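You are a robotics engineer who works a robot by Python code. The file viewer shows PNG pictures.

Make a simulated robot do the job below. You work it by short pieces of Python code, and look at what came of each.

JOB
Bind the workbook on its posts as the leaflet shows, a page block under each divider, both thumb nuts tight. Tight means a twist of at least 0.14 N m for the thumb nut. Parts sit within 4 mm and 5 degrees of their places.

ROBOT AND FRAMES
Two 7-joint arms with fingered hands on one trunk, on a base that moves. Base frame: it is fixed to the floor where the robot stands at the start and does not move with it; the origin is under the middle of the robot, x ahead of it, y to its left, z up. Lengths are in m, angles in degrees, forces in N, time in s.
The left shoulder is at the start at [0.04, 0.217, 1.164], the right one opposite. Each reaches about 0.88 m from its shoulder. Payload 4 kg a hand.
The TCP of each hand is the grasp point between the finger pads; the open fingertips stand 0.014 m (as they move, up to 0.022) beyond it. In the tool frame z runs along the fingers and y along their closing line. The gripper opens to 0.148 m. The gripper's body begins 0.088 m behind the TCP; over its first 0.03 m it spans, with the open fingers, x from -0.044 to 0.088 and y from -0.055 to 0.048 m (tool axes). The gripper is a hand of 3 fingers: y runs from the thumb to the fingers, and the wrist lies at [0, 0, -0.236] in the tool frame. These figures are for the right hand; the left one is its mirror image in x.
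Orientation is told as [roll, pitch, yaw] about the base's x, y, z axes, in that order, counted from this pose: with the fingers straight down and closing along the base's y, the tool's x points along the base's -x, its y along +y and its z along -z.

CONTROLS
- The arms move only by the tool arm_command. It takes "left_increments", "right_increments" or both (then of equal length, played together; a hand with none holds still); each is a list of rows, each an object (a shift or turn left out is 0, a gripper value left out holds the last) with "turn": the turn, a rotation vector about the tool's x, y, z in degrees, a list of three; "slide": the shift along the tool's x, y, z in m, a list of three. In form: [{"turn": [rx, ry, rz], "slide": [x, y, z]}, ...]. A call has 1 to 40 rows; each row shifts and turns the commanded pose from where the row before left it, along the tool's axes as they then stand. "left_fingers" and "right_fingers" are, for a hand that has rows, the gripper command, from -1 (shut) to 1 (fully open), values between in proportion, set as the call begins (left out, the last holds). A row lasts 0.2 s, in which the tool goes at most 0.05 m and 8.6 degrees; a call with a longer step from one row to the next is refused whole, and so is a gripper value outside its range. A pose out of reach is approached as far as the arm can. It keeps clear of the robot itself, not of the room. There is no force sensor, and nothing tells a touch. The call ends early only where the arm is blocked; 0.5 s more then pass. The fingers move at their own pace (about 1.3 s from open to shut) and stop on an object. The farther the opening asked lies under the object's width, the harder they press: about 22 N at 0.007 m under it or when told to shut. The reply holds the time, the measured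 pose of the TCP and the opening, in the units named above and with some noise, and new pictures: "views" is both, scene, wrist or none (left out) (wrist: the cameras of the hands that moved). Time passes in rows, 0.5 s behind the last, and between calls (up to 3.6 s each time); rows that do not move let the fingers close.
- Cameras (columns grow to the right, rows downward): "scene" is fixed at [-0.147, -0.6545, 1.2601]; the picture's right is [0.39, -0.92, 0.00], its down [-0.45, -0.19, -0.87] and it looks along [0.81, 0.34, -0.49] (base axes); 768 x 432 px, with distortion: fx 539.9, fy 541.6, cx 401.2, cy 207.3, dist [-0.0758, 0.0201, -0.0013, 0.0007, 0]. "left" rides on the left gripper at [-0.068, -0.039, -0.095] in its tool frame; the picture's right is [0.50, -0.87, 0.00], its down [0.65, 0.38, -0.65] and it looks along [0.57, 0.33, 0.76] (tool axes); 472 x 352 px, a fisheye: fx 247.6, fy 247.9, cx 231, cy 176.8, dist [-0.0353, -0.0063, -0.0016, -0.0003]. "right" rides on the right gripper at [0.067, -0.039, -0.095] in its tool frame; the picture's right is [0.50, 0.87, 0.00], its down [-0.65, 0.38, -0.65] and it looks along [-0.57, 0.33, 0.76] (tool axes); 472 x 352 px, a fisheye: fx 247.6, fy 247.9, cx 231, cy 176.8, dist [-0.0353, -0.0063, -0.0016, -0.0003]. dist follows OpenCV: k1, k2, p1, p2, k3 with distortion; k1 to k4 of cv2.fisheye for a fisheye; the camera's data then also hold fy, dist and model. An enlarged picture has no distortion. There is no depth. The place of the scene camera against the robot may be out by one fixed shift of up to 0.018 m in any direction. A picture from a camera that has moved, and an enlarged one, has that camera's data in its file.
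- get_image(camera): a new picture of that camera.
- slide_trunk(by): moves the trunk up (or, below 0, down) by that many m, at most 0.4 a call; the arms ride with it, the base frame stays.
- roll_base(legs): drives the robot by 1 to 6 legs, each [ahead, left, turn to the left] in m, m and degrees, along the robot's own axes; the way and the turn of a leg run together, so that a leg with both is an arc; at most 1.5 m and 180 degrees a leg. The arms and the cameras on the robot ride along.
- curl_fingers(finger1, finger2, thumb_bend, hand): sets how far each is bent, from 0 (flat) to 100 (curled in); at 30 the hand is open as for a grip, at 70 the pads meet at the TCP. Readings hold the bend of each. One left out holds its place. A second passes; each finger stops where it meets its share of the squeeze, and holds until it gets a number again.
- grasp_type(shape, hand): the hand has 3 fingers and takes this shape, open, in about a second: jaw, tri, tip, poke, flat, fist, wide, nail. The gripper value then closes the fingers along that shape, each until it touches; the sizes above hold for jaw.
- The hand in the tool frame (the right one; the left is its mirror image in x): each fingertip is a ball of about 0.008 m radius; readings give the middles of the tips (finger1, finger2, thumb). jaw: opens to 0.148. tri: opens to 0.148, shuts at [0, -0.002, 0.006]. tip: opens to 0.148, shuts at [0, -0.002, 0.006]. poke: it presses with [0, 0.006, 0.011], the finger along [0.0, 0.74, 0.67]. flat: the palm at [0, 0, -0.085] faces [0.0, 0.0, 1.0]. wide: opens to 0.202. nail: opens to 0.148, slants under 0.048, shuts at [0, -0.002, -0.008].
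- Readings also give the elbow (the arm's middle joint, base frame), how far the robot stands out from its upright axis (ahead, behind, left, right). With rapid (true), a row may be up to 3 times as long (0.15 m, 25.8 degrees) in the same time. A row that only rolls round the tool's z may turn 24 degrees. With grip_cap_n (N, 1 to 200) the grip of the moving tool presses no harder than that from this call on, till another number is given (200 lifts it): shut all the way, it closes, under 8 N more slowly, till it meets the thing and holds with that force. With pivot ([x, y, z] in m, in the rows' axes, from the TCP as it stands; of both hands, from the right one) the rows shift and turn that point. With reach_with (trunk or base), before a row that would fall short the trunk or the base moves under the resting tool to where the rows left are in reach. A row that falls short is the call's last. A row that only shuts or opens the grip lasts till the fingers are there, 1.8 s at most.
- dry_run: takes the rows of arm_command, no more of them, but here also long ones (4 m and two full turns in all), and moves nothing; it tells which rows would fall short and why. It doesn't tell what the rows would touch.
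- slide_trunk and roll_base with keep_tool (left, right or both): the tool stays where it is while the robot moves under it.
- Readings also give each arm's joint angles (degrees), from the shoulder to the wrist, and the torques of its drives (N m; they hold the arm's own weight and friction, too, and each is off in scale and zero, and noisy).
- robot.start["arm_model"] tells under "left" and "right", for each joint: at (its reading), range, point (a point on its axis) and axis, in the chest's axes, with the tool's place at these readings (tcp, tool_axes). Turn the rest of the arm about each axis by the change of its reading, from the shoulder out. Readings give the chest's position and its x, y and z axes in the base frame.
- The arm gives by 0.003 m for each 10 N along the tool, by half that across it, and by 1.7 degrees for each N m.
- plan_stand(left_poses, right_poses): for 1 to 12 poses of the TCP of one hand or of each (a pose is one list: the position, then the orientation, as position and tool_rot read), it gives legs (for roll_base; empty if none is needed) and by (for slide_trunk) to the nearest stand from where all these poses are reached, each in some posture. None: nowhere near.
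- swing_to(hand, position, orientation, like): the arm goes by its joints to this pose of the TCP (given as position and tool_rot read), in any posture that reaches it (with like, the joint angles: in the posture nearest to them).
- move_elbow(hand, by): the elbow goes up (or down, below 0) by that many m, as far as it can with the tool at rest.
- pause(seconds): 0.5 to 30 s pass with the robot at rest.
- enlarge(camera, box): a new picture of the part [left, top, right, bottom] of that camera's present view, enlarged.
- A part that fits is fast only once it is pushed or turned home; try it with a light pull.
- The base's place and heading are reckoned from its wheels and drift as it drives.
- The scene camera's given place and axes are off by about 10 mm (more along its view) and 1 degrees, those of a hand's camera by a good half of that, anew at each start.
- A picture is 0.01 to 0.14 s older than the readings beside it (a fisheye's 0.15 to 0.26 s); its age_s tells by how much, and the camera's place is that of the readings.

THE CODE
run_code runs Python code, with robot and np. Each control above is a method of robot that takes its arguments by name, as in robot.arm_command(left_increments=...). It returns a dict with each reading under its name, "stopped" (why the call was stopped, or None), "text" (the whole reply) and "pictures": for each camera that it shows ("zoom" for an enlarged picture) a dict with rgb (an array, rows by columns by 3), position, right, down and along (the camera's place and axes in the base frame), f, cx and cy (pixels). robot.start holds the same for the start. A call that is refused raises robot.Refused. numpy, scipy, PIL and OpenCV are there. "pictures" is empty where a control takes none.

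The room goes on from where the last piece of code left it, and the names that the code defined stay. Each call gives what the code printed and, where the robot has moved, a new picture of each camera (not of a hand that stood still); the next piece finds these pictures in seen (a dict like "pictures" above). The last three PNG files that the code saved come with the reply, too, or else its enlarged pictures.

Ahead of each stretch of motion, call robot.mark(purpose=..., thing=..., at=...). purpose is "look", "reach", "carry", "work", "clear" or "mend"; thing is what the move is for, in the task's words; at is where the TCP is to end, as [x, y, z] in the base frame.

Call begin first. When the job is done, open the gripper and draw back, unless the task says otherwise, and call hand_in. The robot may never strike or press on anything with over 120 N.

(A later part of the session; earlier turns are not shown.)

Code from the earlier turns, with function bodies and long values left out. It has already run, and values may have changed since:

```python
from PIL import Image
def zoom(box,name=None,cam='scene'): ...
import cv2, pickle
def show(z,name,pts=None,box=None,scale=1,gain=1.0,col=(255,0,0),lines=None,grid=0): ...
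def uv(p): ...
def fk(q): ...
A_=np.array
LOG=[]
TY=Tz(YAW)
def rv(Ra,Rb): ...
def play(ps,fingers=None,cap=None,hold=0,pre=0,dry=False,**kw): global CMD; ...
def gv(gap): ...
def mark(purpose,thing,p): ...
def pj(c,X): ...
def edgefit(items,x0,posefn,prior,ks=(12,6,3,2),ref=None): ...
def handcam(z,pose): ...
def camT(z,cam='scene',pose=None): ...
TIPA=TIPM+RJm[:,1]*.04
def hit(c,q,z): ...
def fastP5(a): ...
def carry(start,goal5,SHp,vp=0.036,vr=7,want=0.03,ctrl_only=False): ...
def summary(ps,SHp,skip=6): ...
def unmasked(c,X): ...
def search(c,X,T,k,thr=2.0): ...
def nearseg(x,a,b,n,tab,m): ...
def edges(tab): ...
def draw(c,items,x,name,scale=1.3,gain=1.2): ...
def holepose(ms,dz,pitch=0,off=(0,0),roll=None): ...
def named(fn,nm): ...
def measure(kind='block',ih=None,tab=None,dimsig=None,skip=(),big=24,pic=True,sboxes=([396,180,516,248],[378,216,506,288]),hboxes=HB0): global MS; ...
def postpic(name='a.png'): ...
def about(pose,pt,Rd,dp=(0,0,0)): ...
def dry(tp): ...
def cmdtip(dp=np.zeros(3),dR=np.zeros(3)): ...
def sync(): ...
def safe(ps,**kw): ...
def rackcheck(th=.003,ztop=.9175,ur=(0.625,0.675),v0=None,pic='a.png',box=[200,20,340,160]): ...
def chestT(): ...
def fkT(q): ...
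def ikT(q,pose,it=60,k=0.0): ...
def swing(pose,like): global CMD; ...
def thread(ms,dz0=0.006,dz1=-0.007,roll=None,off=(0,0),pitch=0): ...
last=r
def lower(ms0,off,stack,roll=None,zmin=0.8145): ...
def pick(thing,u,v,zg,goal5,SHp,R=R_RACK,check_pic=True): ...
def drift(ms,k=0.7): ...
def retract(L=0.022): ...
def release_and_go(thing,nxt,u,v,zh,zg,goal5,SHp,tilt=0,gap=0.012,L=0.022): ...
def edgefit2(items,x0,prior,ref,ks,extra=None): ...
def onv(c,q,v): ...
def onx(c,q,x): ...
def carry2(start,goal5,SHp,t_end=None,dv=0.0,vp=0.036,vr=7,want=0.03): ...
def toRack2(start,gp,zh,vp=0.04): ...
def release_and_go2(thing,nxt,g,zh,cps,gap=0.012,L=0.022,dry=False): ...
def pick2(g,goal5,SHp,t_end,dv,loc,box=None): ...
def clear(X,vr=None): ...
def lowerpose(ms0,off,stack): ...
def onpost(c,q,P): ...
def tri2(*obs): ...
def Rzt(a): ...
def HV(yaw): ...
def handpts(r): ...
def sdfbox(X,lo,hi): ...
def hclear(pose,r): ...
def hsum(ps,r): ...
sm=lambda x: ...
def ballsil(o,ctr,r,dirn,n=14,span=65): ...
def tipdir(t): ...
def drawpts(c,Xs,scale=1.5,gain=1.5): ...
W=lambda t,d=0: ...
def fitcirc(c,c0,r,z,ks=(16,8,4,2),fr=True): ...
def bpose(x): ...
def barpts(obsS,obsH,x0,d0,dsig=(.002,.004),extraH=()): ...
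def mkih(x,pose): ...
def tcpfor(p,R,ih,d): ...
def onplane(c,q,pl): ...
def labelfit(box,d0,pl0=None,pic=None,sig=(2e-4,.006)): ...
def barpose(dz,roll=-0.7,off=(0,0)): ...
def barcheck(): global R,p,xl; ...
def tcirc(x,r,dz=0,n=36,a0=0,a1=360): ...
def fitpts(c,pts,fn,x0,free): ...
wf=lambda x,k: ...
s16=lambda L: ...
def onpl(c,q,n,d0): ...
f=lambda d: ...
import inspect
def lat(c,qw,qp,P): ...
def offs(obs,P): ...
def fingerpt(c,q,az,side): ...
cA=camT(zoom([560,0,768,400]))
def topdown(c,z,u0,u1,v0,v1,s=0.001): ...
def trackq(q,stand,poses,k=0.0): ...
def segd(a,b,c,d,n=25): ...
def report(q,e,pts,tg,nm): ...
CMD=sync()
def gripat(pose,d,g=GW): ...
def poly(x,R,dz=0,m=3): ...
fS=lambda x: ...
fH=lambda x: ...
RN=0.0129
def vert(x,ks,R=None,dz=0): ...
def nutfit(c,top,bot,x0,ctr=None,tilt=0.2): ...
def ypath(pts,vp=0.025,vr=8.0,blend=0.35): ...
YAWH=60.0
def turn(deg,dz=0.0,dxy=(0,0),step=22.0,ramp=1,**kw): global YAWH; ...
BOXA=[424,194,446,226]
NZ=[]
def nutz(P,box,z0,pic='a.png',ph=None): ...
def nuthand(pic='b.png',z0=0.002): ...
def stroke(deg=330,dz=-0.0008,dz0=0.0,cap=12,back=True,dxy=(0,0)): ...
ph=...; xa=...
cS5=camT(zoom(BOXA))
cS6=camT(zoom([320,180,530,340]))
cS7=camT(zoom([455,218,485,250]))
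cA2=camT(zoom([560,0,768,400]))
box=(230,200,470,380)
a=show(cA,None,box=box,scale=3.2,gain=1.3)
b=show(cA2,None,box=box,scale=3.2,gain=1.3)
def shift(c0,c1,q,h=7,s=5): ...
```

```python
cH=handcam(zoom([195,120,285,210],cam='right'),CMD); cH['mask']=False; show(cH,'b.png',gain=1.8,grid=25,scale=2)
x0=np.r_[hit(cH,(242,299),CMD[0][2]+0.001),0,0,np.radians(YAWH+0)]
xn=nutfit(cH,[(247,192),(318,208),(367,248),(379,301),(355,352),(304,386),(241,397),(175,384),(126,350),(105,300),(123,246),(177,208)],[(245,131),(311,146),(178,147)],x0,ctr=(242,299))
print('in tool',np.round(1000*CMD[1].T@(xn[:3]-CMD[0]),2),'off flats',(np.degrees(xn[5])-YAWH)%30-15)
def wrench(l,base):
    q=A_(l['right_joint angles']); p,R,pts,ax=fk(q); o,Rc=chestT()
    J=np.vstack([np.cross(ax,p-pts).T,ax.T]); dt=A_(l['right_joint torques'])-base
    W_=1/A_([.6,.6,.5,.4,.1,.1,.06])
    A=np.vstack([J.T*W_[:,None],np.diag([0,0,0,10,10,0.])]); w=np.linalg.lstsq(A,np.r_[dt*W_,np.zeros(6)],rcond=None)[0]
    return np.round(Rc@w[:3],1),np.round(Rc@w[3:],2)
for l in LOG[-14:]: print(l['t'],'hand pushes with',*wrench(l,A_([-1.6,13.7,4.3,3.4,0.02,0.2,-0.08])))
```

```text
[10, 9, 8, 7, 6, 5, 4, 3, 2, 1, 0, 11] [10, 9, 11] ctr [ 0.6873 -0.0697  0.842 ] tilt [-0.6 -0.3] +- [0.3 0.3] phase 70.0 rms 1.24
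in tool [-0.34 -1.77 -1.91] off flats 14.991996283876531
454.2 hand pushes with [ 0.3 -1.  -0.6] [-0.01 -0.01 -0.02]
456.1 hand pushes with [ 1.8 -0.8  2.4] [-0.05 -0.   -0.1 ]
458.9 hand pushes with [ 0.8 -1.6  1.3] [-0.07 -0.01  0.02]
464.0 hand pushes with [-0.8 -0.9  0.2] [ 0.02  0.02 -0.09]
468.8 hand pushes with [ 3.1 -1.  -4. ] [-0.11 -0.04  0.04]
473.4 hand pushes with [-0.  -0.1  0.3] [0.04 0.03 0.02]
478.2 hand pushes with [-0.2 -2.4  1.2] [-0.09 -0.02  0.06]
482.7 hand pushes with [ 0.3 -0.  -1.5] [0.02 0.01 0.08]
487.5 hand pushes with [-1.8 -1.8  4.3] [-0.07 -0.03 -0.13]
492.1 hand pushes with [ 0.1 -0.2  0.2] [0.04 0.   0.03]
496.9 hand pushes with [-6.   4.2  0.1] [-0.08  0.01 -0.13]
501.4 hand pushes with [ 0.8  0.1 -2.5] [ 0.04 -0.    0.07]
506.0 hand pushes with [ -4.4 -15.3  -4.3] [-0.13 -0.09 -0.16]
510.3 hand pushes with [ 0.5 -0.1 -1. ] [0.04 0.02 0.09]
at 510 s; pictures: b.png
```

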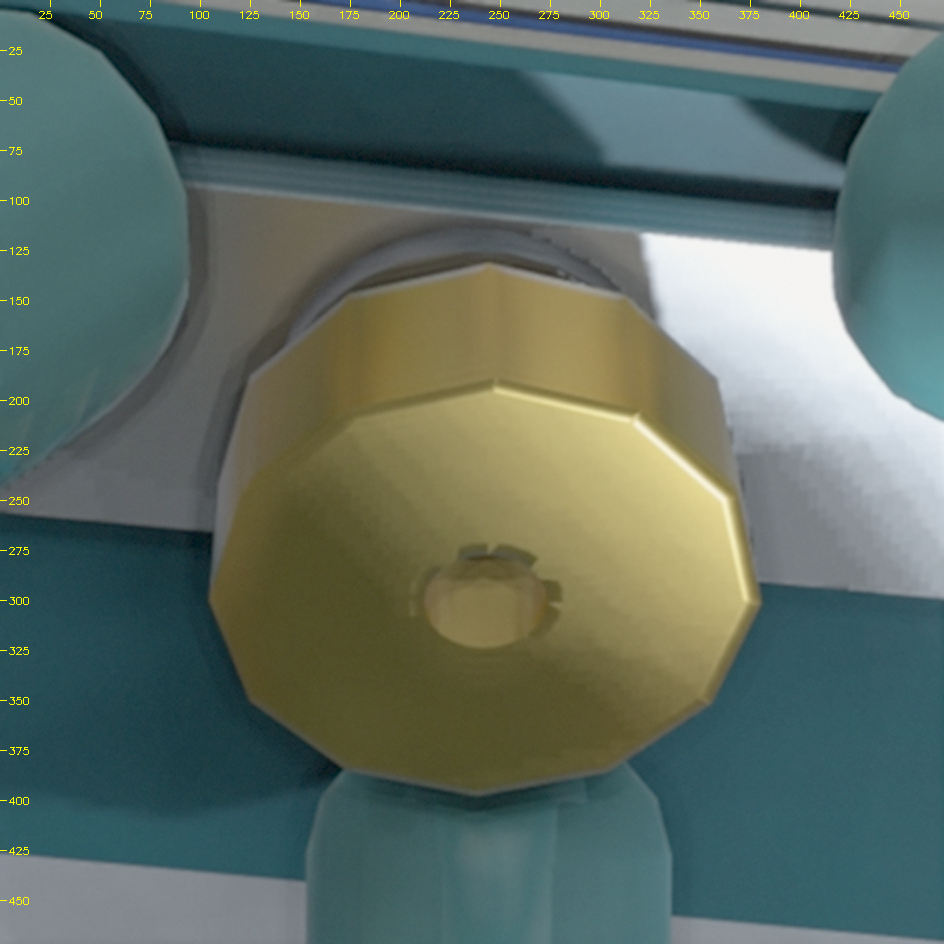

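```python
s_=sync(); print('robot cmd - my CMD mm',np.round(1000*(s_[0]-CMD[0]),2),np.round(np.degrees(CMD[1]@rv(CMD[1],s_[1])),2))
for l in LOG[-17:]:
    q=A_(l['right_joint angles']); p,R,pts,ax=fk(q); Rc=TY.T@A_(l['chest axes']).T
    print(l['t'],'tcp read',np.round(uv(l['right_position']),4),'by joints',np.round(uv(l['chest position'])+Rc@p,4),'arm only z %.4f'%p[2],'chest z',l['chest position'][2],l['trunk travel left (down, up)'])
```

```text
cmd-meas mm [-0.47  1.28 -0.62] deg [-0.13  0.03  0.04] res 0.0010283825546399394
robot cmd - my CMD mm [-0.07 -0.59 -2.65] [-0.04 -0.01  0.04]
447.0 tcp read [ 0.7863 -0.1849  0.8009] by joints [ 0.7851 -0.1869  0.8025] arm only z -0.5175 chest z 1.3216 [-0.491, 0.015]
451.7 tcp read [ 0.6843 -0.0717  0.8533] by joints [ 0.6836 -0.0739  0.8543] arm only z -0.4649 chest z 1.3203 [-0.491, 0.015]
452.4 tcp read [ 0.6867 -0.0714  0.8494] by joints [ 0.6855 -0.0743  0.8523] arm only z -0.4668 chest z 1.3203 [-0.491, 0.015]
454.2 tcp read [ 0.687  -0.0713  0.8462] by joints [ 0.6861 -0.0748  0.8494] arm only z -0.4698 chest z 1.3203 [-0.491, 0.015]
456.1 tcp read [ 0.6858 -0.0708  0.8422] by joints [ 0.6849 -0.0738  0.8452] arm only z -0.4733 chest z 1.3196 [-0.491, 0.015]
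458.9 tcp read [ 0.6875 -0.071   0.8441] by joints [ 0.6858 -0.073   0.8448] arm only z -0.4740 chest z 1.3198 [-0.491, 0.015]
464.0 tcp read [ 0.6876 -0.0712  0.8443] by joints [ 0.6868 -0.0733  0.8447] arm only z -0.4739 chest z 1.3197 [-0.491, 0.015]
468.8 tcp read [ 0.6872 -0.0723  0.8423] by joints [ 0.6868 -0.0743  0.8442] arm only z -0.4750 chest z 1.32 [-0.491, 0.015]
473.4 tcp read [ 0.6885 -0.0729  0.8418] by joints [ 0.6871 -0.0735  0.8436] arm only z -0.4753 chest z 1.32 [-0.491, 0.015]
478.2 tcp read [ 0.688  -0.0716  0.8402] by joints [ 0.6865 -0.073   0.842 ] arm only z -0.4771 chest z 1.3203 [-0.491, 0.015]
482.7 tcp read [ 0.6872 -0.0712  0.8403] by joints [ 0.6854 -0.0742  0.8417] arm only z -0.4765 chest z 1.3192 [-0.491, 0.015]
487.5 tcp read [ 0.6852 -0.0721  0.8395] by joints [ 0.6865 -0.0736  0.8415] arm only z -0.4782 chest z 1.3208 [-0.491, 0.015]
492.1 tcp read [ 0.6855 -0.0718  0.8399] by joints [ 0.6853 -0.073   0.8436] arm only z -0.4765 chest z 1.3212 [-0.491, 0.015]
496.9 tcp read [ 0.6885 -0.0759  0.84  ] by joints [ 0.6882 -0.0762  0.8409] arm only z -0.4780 chest z 1.3205 [-0.491, 0.015]
501.4 tcp read [ 0.687  -0.0725  0.8381] by joints [ 0.6866 -0.075   0.839 ] arm only z -0.4785 chest z 1.3186 [-0.491, 0.015]
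506.0 tcp read [ 0.6901 -0.0642  0.8423] by joints [ 0.688  -0.0659  0.8429] arm only z -0.4756 chest z 1.3191 [-0.491, 0.015]
510.3 tcp read [ 0.6874 -0.0733  0.8381] by joints [ 0.6865 -0.0751  0.8396] arm only z -0.4790 chest z 1.3197 [-0.491, 0.015]
at 510 s; pictures: scene
```

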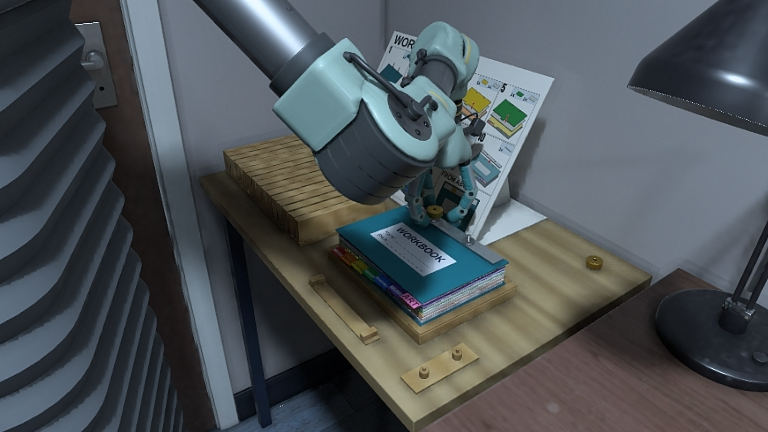

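```python
def nuthand(pic='b.png',z0=0.002):
    c=handcam(zoom([190,115,290,215],cam='right'),CMD); c['mask']=False; res=[]
    fn=lambda x:poly(np.r_[x[:3],0,0,x[3]],RN)
    def fb(x):
        X,T=poly(np.r_[x[:3],0,0,x[3]],RN,-0.009); cam=c['o'][:2]-CMD[0][:2]; cam/=np.linalg.norm(cam)
        i=np.argsort(-((x_ref[0][:,:2]-x_ref[1][:2])@cam))[:9]; return X[i],T[i]
    for dz in (0,-0.003,0.003):
        for dph in (0,10,20):
            x0=np.r_[CMD[0]+CMD[1]@A_([-0.0002,-0.0015,z0+dz]),np.radians(YAWH+15+dph)]; x_ref=(fn(x0)[0],x0)
            x,sd,st=edgefit([(c,fn,0.5),(c,fb,0.5)],x0,None,A_([.003,.003,.004,.3]),ks=(12,6,3,2))
            res.append((st[0][0]+st[1][0]-10*(st[0][2] or 9),x,st))
    _,x,st=max(res,key=lambda a:a[0]); g=CMD[1].T@(x[:3]-CMD[0]); off=(np.degrees(x[3])-YAWH)%30-15
    print('nut in tool mm',np.round(1000*g,2),'right %.2f'%(1000*g@[0.5,0.87,0]),'off flats %.1f'%off,st)
    if pic: Image.fromarray(drawpts(c,[fn(x)[0]],scale=1.3,gain=1.6)).save(pic)
    return g,off,st
mark('mend','thumb nut',CMD[0]+[0,0,0.002])
r=turn(15,dz=0.0045,dxy=(0,0.0005),hold=1,ramp=1)
g,off,st=nuthand(); xa,_=nutz(TIPA,BOXA,0.8372)
```

```text
t 511.2 stopped None uvz [ 0.6897 -0.0719  0.8436] z-axis [-0.003  0.002 -1.   ] x-axis [ 0.818 -0.575 -0.003] gap 0.037 
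  q [-29.6, 35.4, 44.1, 101.9, 87.2, -121.5, -150.9] tau [-1.88, 14.59, 4.8, 3.01, -0.04, 0.07, -0.16] chest [0.0709, -0.0479, 1.3202]
  rows 3 meas-cmd mm [ 2.7 -1.  -1. ] deg [ 0.11  0.16 -0.1 ]
nut in tool mm [-0.18 -2.04  1.6 ] right -1.87 off flats -5.1 [(22, -0.11, 0.14), (8, 0.05, 0.07)]
nut top z 0.83725 side 0.09 mm phase 6.6 [(19, -0.34, 0.36)]
at 511 s; pictures: scene, right, b.png, a.png
```

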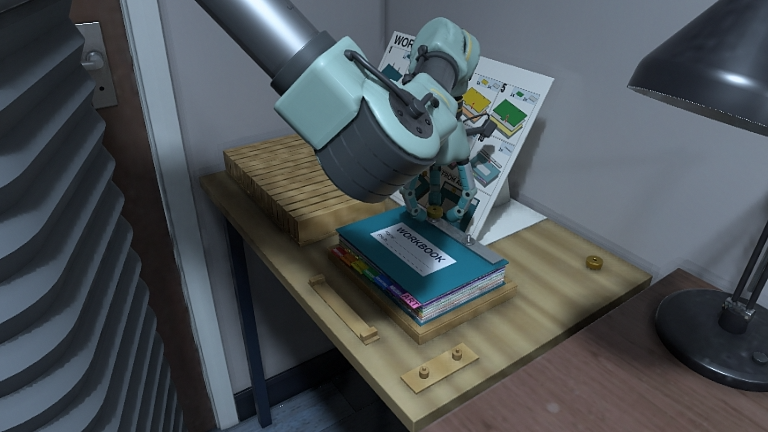

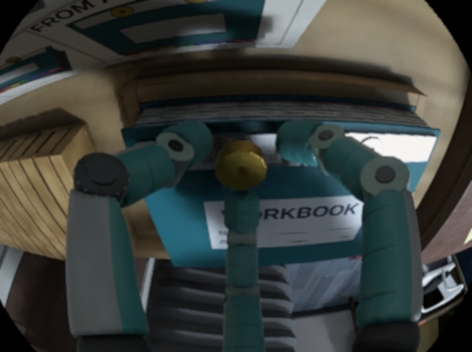

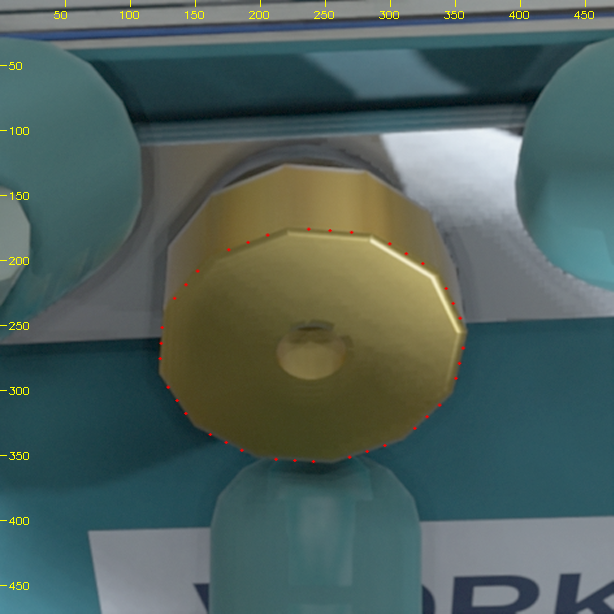

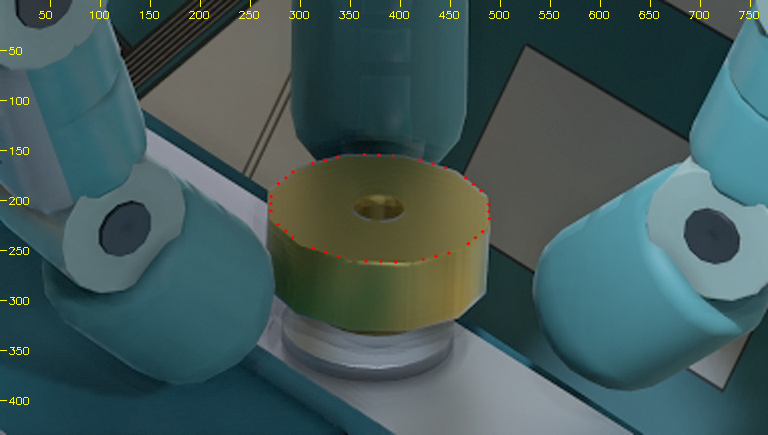

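```python
g,off,st=nuthand(); print(robot.get_image(camera='right')['pictures']['right']['age_s'])
```

```text
nut in tool mm [-0.17 -2.04  1.6 ] right -1.86 off flats -5.2 [(24, -0.11, 0.17), (9, 0.08, 0.08)]
0.229
at 511 s; pictures: b.png
```

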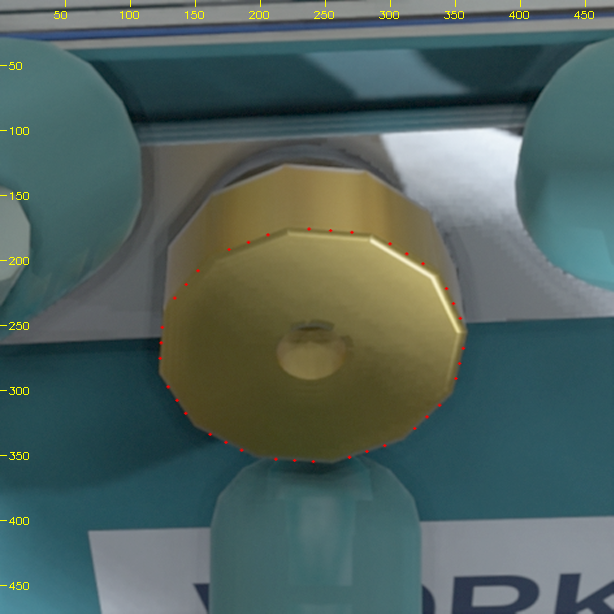

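```python
mark('work','thumb nut',[CMD[0][0],CMD[0][1],0.840])
r=turn(120,dz=0.0002,step=20,fingers=-1,cap=12,pre=2,hold=2)
print(last['right_fingertips'],wrench(last,A_([-1.6,13.7,4.3,3.4,0.02,0.2,-0.08])))
g,off,st=nuthand(); xa,_=nutz(TIPA,BOXA,0.837)
```

```text
t 514.4 stopped None uvz [ 0.6806 -0.0733  0.8406] z-axis [-0.007 -0.001 -1.   ] x-axis [-0.904 -0.427  0.007] gap 0.0202 
  q [-27.2, 33.0, 45.4, 102.0, 86.9, -125.4, -31.4] tau [1.49, 20.38, 7.21, 4.38, -1.34, 1.27, 0.17] chest [0.0685, -0.0474, 1.3191]
  rows 11 meas-cmd mm [-6.4 -2.3 -4.2] deg [-0.08  0.4   0.3 ]
[[0.0083, 0.0075, 0.0027], [-0.0053, 0.0163, 0.0025], [0.0003, -0.0164, 0.0054]] (array([12.9,  3.1,  1.6]), array([ 0.  ,  0.02, -0.25]))
nut in tool mm [ 1.08 -2.87 -4.74] right -1.95 off flats 7.4 [(7, -0.28, 0.34), (1, 0.46, 0.46)]
nut top z 0.83883 side 1.18 mm phase 7.1 [(12, 0.15, 0.25)]
at 514 s; pictures: scene, right, b.png, a.png
```

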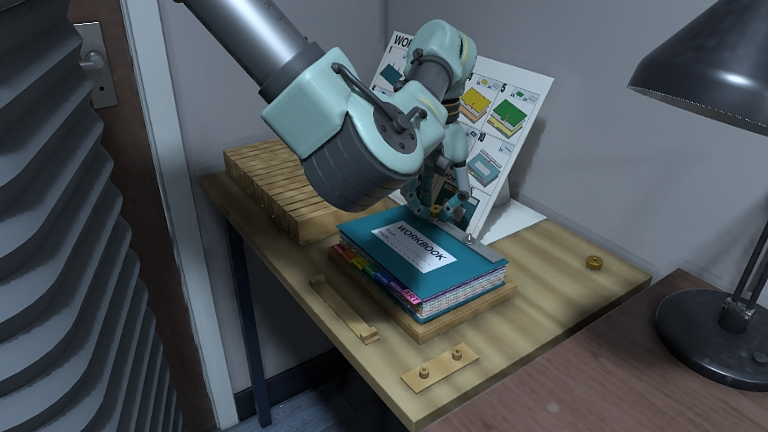

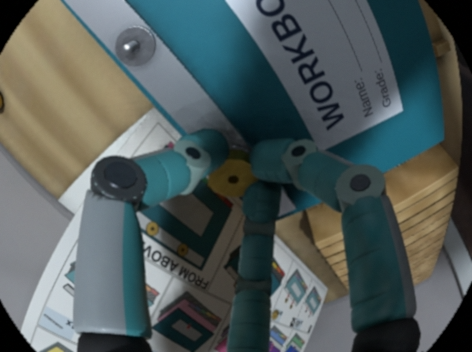

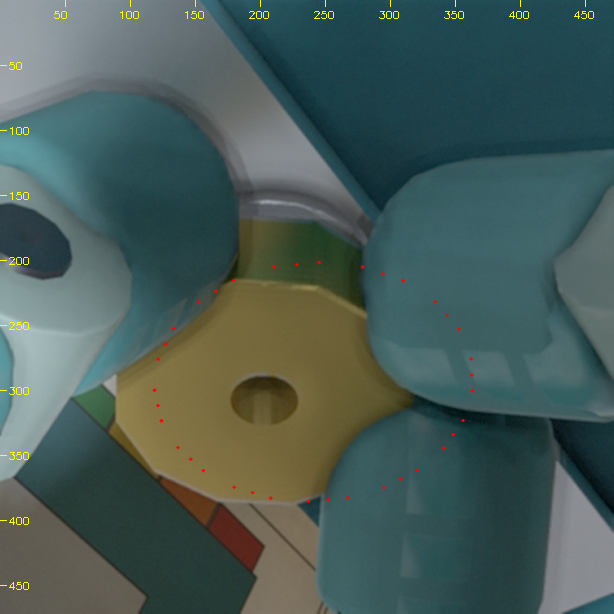

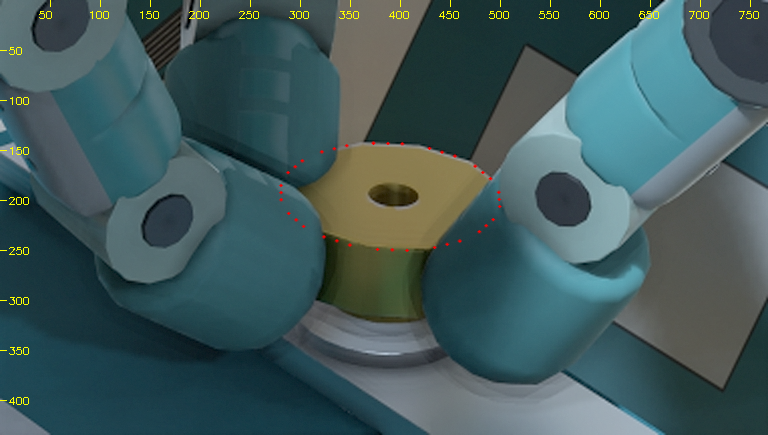

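```python
mark('clear','thumb nut',[CMD[0][0],CMD[0][1],0.88])
play([CMD],fingers=gv(0.044),hold=2)
cS5=camT(zoom(BOXA)); show(cS5,'a.png',gain=1.3,grid=25,scale=2)
xa,_=nutz(TIPA,BOXA,0.8375,pic=None)
cA3=camT(zoom([560,0,768,400]))
for nm,q,z in (('jig near corner',(342,358),0.779),('cover near',(343,327),0.8156),('cover left',(255,247),0.8156),('label',(347,295),0.8156),('label left',(292,252),0.8156),('ART',(333,322),0.811),('MATH',(257,271),0.78),('back cover near',(345,346),0.774),('back right',(430,305),0.774),('bar end',(418,282),0.82)):
    d,v=shift(cA,cA3,q); print(nm,d,round(v,2),np.round(1000*(hit(cA,A_(q)+d,z)-hit(cA,q,z))[:2],1))
cS7=camT(zoom([455,218,485,250])); show(cS7,'b.png',gain=1.4,grid=25,scale=1)
cH=handcam(zoom([195,120,285,210],cam='right'),CMD); show(cH,'c.png',gain=1.8,grid=25,scale=1.5)
```

```text
t 516.0 stopped None uvz [ 0.6867 -0.0719  0.8419] z-axis [-0.001  0.002 -1.   ] x-axis [-0.904 -0.427  0.   ] gap 0.0455 
  q [-27.1, 33.2, 45.7, 101.9, 86.8, -125.2, -31.6] tau [-1.81, 13.32, 4.65, 3.37, 0.03, 0.11, -0.05] chest [0.071, -0.0472, 1.3207]
  rows 3 meas-cmd mm [-0.3 -1.  -2.9] deg [0.09 0.04 0.3 ]
nut top z 0.83786 side 0.25 mm phase 7.4 [(23, -0.08, 0.26)]
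jig near corner [0. 0.] 0.99 [0. 0.]
cover near [-0.125 -0.5  ] 0.92 [0.4 0.8]
cover left [ 0.5   -0.375] 0.87 [1.1 0.5]
label [ 0.    -0.375] 0.95 [0.5 0.6]
label left [ 0.    -0.375] 0.9 [0.6 0.9]
ART [-0.125 -0.5  ] 0.89 [0.4 0.9]
MATH [ 0.125 -0.125] 0.86 [0.3 0.2]
back cover near [-0.125 -0.375] 0.89 [0.3 0.6]
back right [-0.125 -0.125] 0.93 [0.1 0.3]
bar end [ 1.125 -0.875] 0.83 [2.7 0.6]
at 516 s; pictures: scene, right, a.png, b.png, c.png
```

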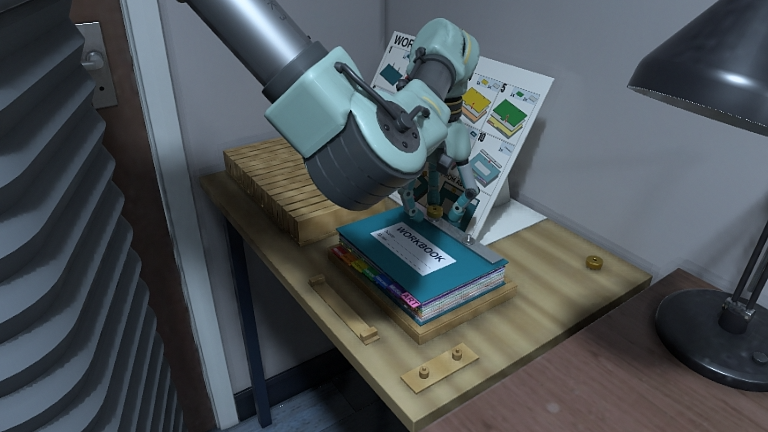

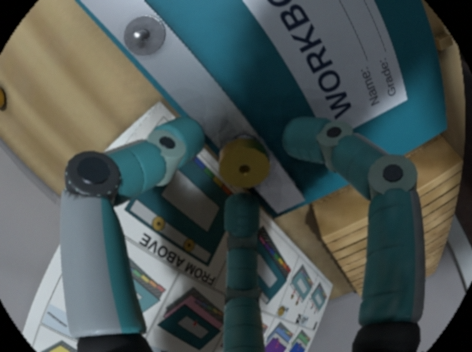

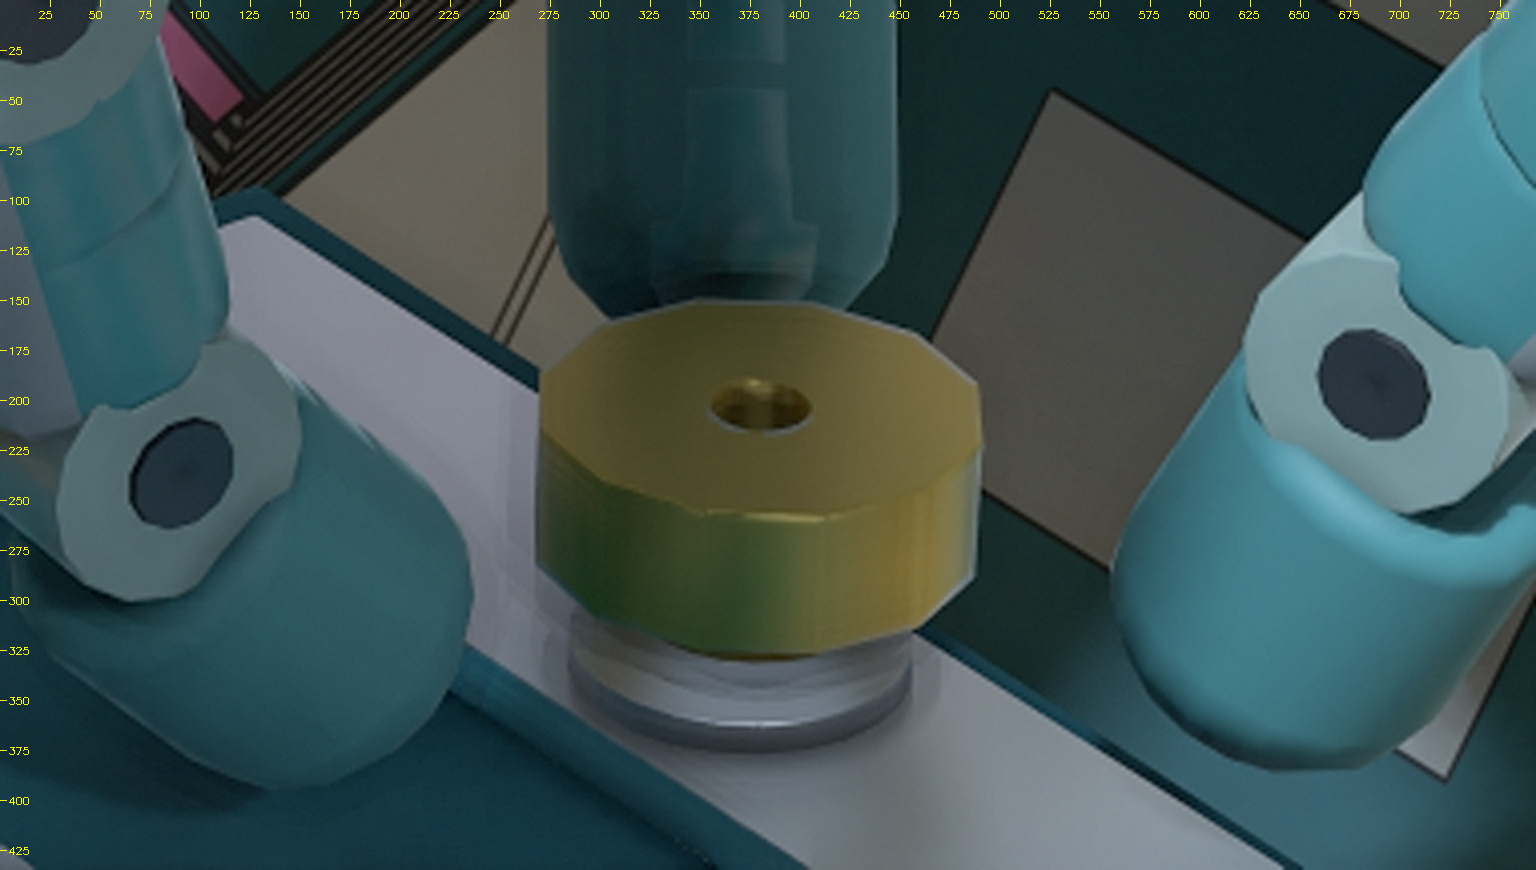

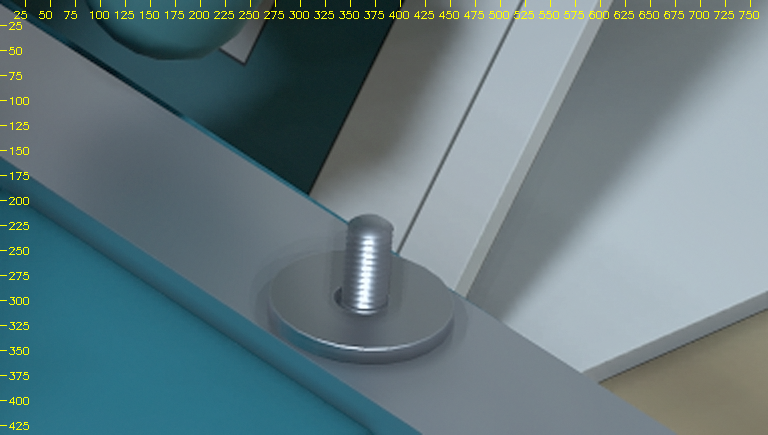

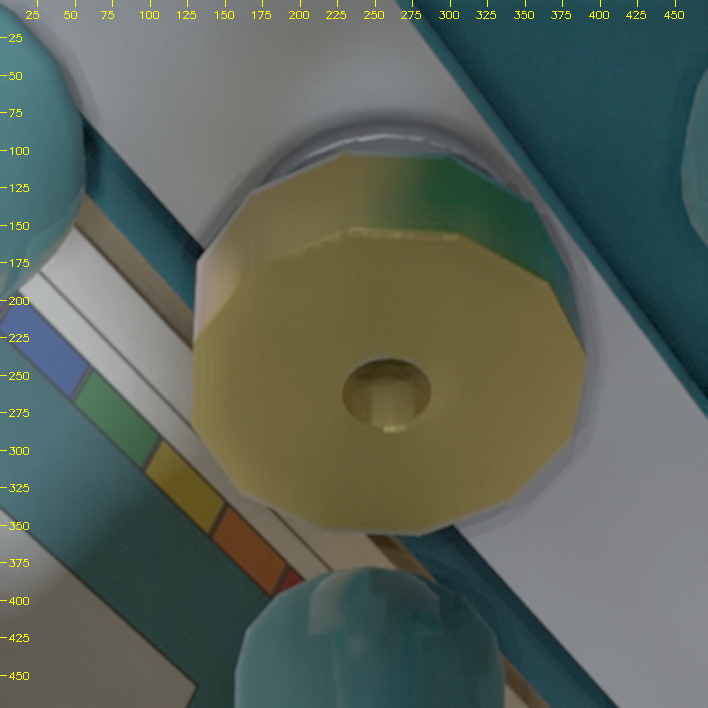

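```python
g,off,st=nuthand(pic=None)
z1=camT(zoom([405,290,445,330])); show(z1,'a.png',gain=1.3,grid=25,scale=1.5)
z2=handcam(zoom([120,180,340,352],cam='right'),CMD); show(z2['rgb'][::-1,::-1].copy(),'b.png',gain=1.9,scale=2.4)
import re
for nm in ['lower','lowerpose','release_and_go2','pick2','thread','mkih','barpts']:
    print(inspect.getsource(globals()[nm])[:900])
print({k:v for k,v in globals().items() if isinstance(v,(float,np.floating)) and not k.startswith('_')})
```

```text
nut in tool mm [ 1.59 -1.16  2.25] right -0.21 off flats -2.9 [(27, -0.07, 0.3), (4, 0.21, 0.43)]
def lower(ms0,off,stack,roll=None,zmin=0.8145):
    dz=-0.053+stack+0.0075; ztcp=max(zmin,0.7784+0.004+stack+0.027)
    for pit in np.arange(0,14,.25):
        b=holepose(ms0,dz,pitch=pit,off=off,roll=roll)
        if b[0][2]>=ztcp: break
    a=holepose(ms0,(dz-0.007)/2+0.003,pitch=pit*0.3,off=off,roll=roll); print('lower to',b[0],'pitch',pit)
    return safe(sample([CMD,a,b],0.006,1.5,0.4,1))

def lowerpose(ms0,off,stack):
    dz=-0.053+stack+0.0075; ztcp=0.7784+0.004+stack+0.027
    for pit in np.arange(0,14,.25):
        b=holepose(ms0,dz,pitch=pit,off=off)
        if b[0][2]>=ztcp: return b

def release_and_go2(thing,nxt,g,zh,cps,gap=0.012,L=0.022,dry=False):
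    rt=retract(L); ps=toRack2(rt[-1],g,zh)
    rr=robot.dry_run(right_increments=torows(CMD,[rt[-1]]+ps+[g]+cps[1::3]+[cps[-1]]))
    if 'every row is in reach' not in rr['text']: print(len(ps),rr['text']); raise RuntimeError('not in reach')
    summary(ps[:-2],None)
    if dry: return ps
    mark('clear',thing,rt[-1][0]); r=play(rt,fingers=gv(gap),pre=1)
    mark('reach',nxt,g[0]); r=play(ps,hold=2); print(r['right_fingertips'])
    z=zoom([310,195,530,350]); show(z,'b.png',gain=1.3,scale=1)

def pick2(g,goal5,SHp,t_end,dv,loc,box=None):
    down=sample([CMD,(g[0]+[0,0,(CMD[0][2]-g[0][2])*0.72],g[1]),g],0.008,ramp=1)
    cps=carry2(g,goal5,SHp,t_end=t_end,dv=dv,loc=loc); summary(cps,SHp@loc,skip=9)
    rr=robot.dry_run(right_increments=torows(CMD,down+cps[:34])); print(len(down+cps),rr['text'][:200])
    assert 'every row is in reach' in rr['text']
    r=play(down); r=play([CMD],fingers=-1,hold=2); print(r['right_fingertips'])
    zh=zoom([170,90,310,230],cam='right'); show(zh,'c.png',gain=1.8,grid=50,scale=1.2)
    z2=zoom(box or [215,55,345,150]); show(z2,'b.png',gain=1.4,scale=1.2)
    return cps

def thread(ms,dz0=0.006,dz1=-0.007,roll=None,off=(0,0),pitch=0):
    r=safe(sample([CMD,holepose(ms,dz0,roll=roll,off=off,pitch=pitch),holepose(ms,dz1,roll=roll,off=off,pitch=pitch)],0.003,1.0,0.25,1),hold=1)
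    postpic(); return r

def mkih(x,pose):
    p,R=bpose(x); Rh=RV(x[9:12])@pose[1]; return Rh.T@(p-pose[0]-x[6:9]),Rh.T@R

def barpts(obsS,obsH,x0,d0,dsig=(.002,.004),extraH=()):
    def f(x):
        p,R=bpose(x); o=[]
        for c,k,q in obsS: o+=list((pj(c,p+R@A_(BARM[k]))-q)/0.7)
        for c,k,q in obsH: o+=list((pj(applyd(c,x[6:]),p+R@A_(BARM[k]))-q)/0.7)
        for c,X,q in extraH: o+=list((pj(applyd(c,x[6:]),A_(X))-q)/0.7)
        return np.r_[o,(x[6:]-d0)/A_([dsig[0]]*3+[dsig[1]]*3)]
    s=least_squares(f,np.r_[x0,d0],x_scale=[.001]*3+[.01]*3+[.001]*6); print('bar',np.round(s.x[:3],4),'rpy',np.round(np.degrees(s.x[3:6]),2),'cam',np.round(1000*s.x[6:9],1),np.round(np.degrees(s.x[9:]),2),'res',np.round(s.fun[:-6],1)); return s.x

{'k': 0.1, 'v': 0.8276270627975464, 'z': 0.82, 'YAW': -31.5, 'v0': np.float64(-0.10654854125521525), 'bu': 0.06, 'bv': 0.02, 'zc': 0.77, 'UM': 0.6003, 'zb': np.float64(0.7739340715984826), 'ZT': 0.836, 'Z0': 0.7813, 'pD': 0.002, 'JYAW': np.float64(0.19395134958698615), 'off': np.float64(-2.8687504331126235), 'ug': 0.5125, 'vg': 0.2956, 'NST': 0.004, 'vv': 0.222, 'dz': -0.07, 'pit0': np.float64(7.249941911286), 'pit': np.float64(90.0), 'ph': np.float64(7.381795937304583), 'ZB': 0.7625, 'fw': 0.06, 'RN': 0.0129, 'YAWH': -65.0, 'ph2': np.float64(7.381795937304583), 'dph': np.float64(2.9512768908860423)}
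at 516 s; pictures: a.png, b.png
```

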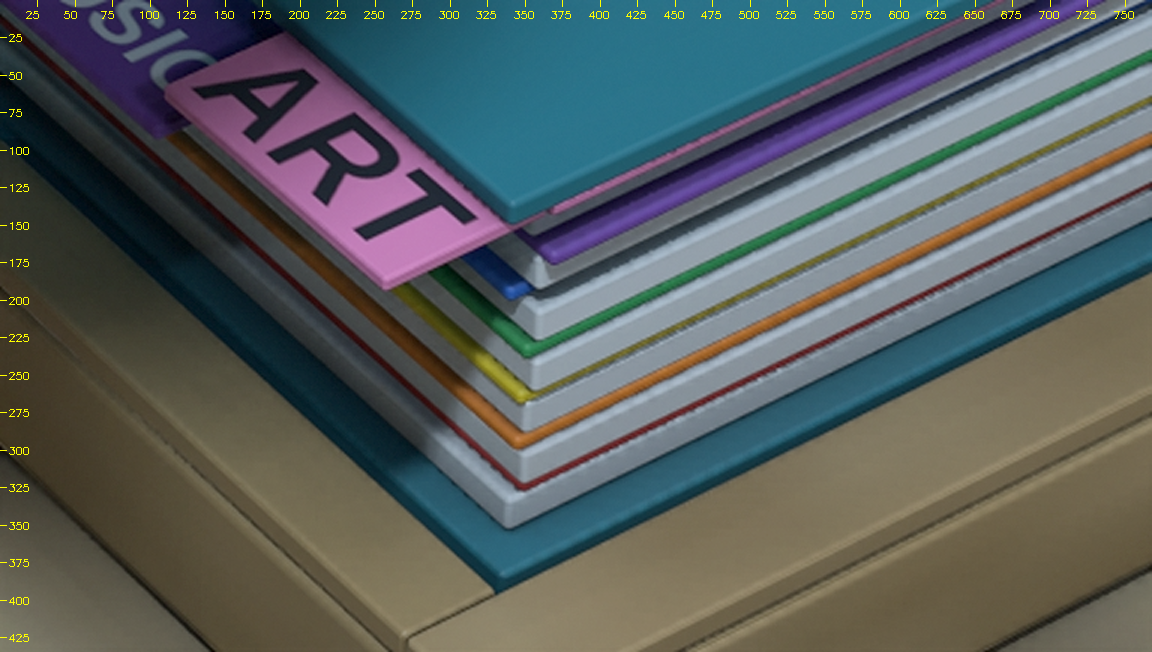

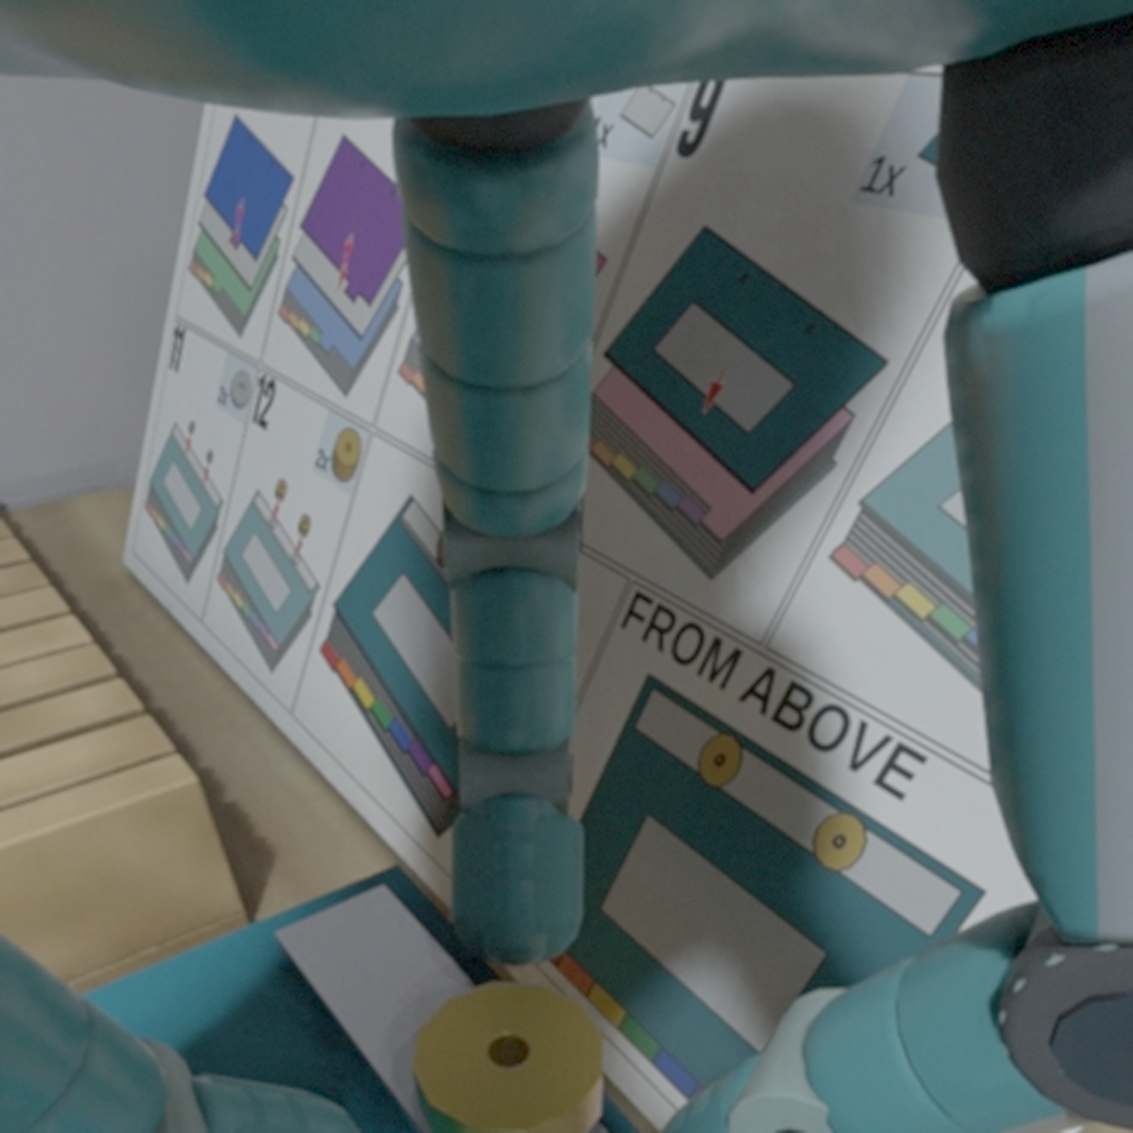

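```python
z3=camT(zoom([465,135,520,200])); 
nL=A_([1,0,-0.578]); dL=0.8127-0.578*0.9
def leafview(c,v0,v1,z0,z1,s=0.0001):
    Zs=np.arange(z1,z0,-s*0.866); Vs=np.arange(v1,v0,-s); Z,V=np.meshgrid(Zs,Vs,indexing='ij'); X=np.dstack([dL+0.578*Z,V,Z]); q=pj(c,X).astype(np.float32)
    return cv2.remap(c['rgb'],q[...,0],q[...,1],cv2.INTER_CUBIC)
print(onpl(z3,(384,217),nL,dL))
show(z3,'a.png',gain=1.3,scale=1.5,grid=50)
X=onpl(z3,(384,217),nL,dL); show(leafview(z3,X[1]-0.045,X[1]+0.045,X[2]-0.04,X[2]+0.04),'b.png',gain=1.3,grid=50,scale=1.2)
```

```text
[ 0.802  -0.0751  0.8816]
at 516 s; pictures: a.png, b.png
```

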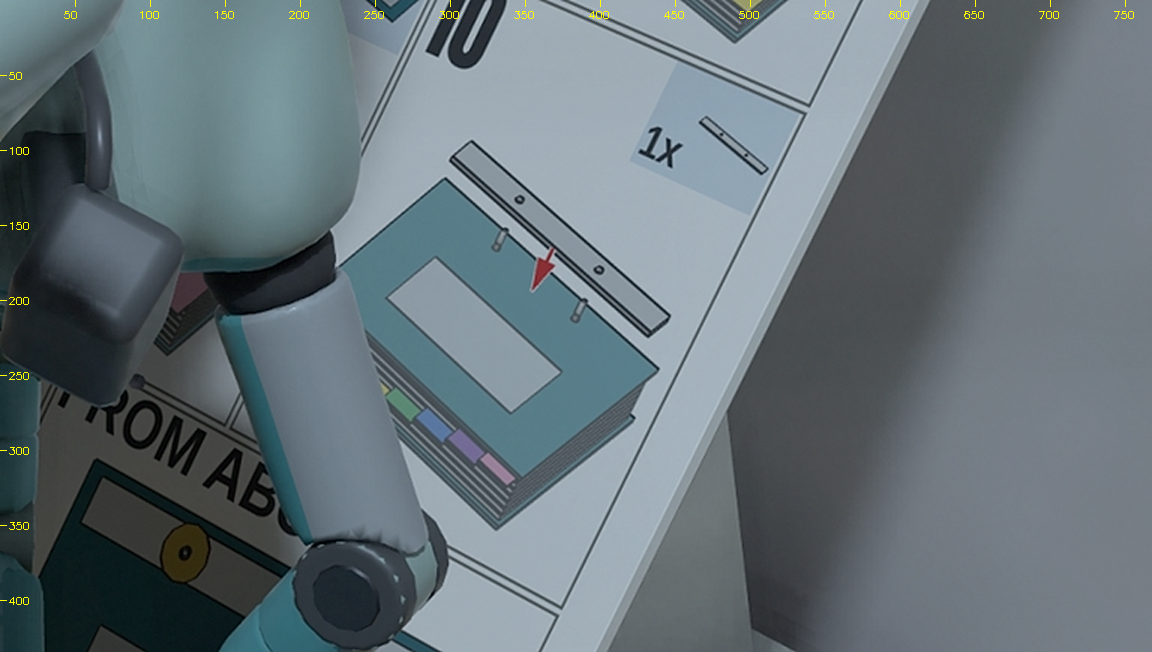

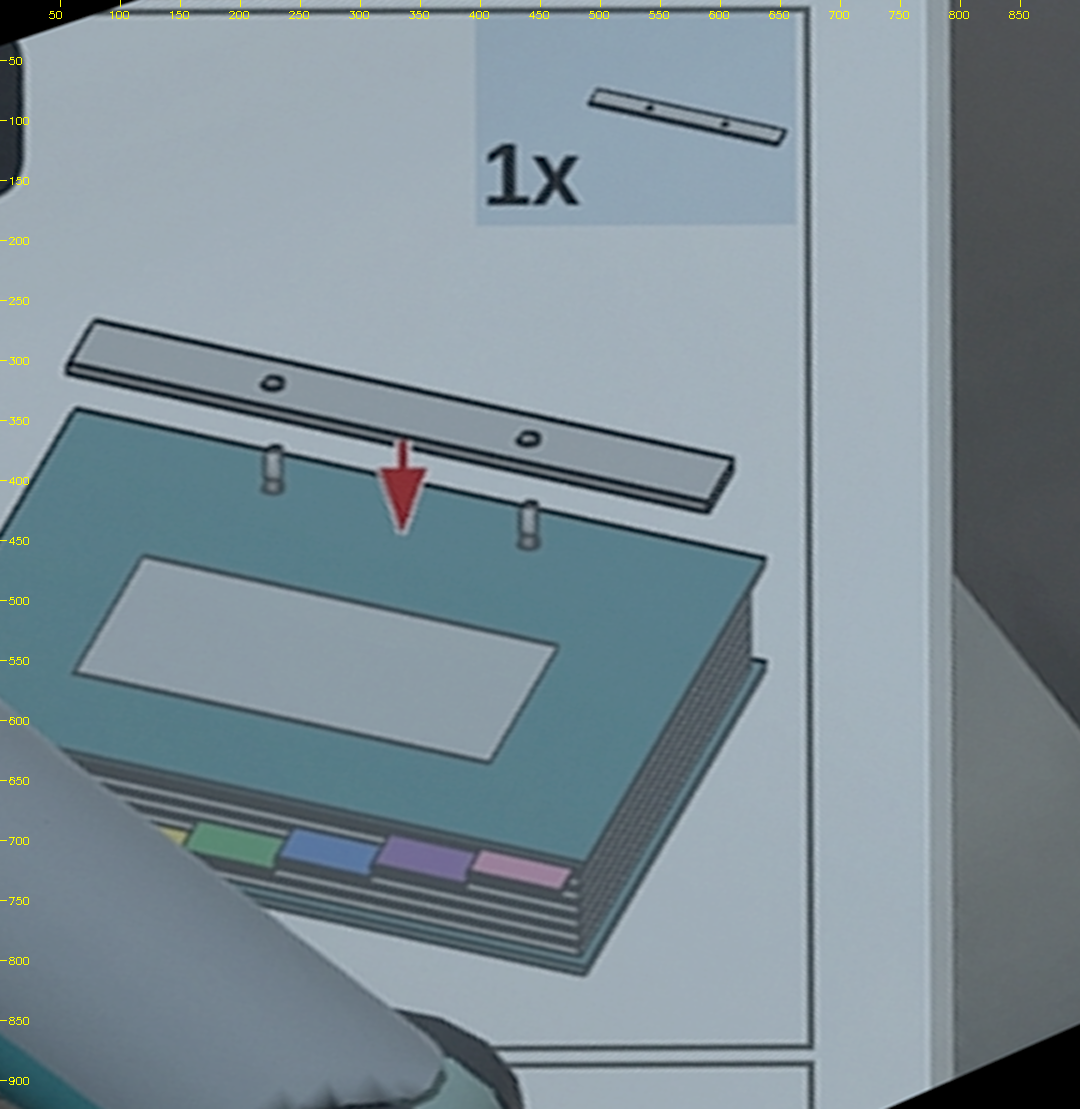

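```python
def taus(n=4):
    T=[A_(last['right_joint torques'])]
    for i in range(n-1):
        r=robot.pause(seconds=0.5); T.append(A_(r['right_joint torques']))
    T=A_(T); print('  tau7',T[:,6],'mean tau',T.mean(0).round(2)); return T.mean(0)
mark('work','thumb nut',[CMD[0][0],CMD[0][1],0.842])
d=CMD[1]@A_([0.0013,0.0005,0])
r=turn(3,dz=0.0005,dxy=d[:2],fingers=-1,cap=200,hold=3)
print(last['right_fingertips']); T0=taus(4)
r=turn(15,step=8,hold=1); print(last['right_fingertips']); T1=taus(4)
print(wrench(dict(last,**{'right_joint torques':T1}),T0))
xa,_=nutz(TIPA,BOXA,0.8378); cH=handcam(zoom([190,115,290,215],cam='right'),CMD); show(cH,'b.png',gain=1.8,grid=25,scale=1.3)
```

```text
t 517.4 stopped None uvz [ 0.6857 -0.0736  0.8432] z-axis [-0.001  0.003 -1.   ] x-axis [-0.925 -0.381  0.   ] gap 0.021 
  q [-26.8, 32.6, 46.3, 102.4, 87.0, -126.5, -28.3] tau [-1.52, 13.83, 4.75, 3.45, 0.25, 0.32, -0.02] chest [0.0708, -0.0472, 1.3206]
  rows 4 meas-cmd mm [ 0.1 -2.5 -2.1] deg [0.19 0.08 0.4 ]
[[0.0154, 0.0093, 0.0072], [-0.0193, 0.011, 0.0064], [-0.0006, -0.0181, 0.0061]]
  tau7 [-0.02 -0.19 -0.12 -0.09] mean tau [-1.05 14.29  4.98  3.88 -0.06  0.28 -0.1 ]
t 520.6 stopped None uvz [ 0.6853 -0.0724  0.8418] z-axis [-0.001 -0.005 -1.   ] x-axis [-0.992 -0.127  0.002] gap 0.0223 
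  q [-26.4, 32.3, 46.3, 102.4, 86.8, -127.1, -13.2] tau [-1.58, 16.54, 5.92, 3.4, -0.34, 0.01, -0.02] chest [0.0721, -0.0474, 1.3201]
  rows 4 meas-cmd mm [-0.3 -1.3 -3.5] deg [-0.31  0.06  0.3 ]
[[0.015, 0.0052, 0.005], [-0.0145, 0.0127, 0.0053], [0.0002, -0.016, 0.0048]]
  tau7 [-0.02  0.02 -0.02  0.14] mean tau [-0.72 16.24  6.19  3.63 -0.5   0.26  0.03]
(array([ 2.4, -0.7,  1.7]), array([ 0.01,  0.03, -0.14]))
nut top z 0.83795 side -0.03 mm phase 8.5 [(15, 0.04, 0.25)]
at 522 s; pictures: scene, right, a.png, b.png
```

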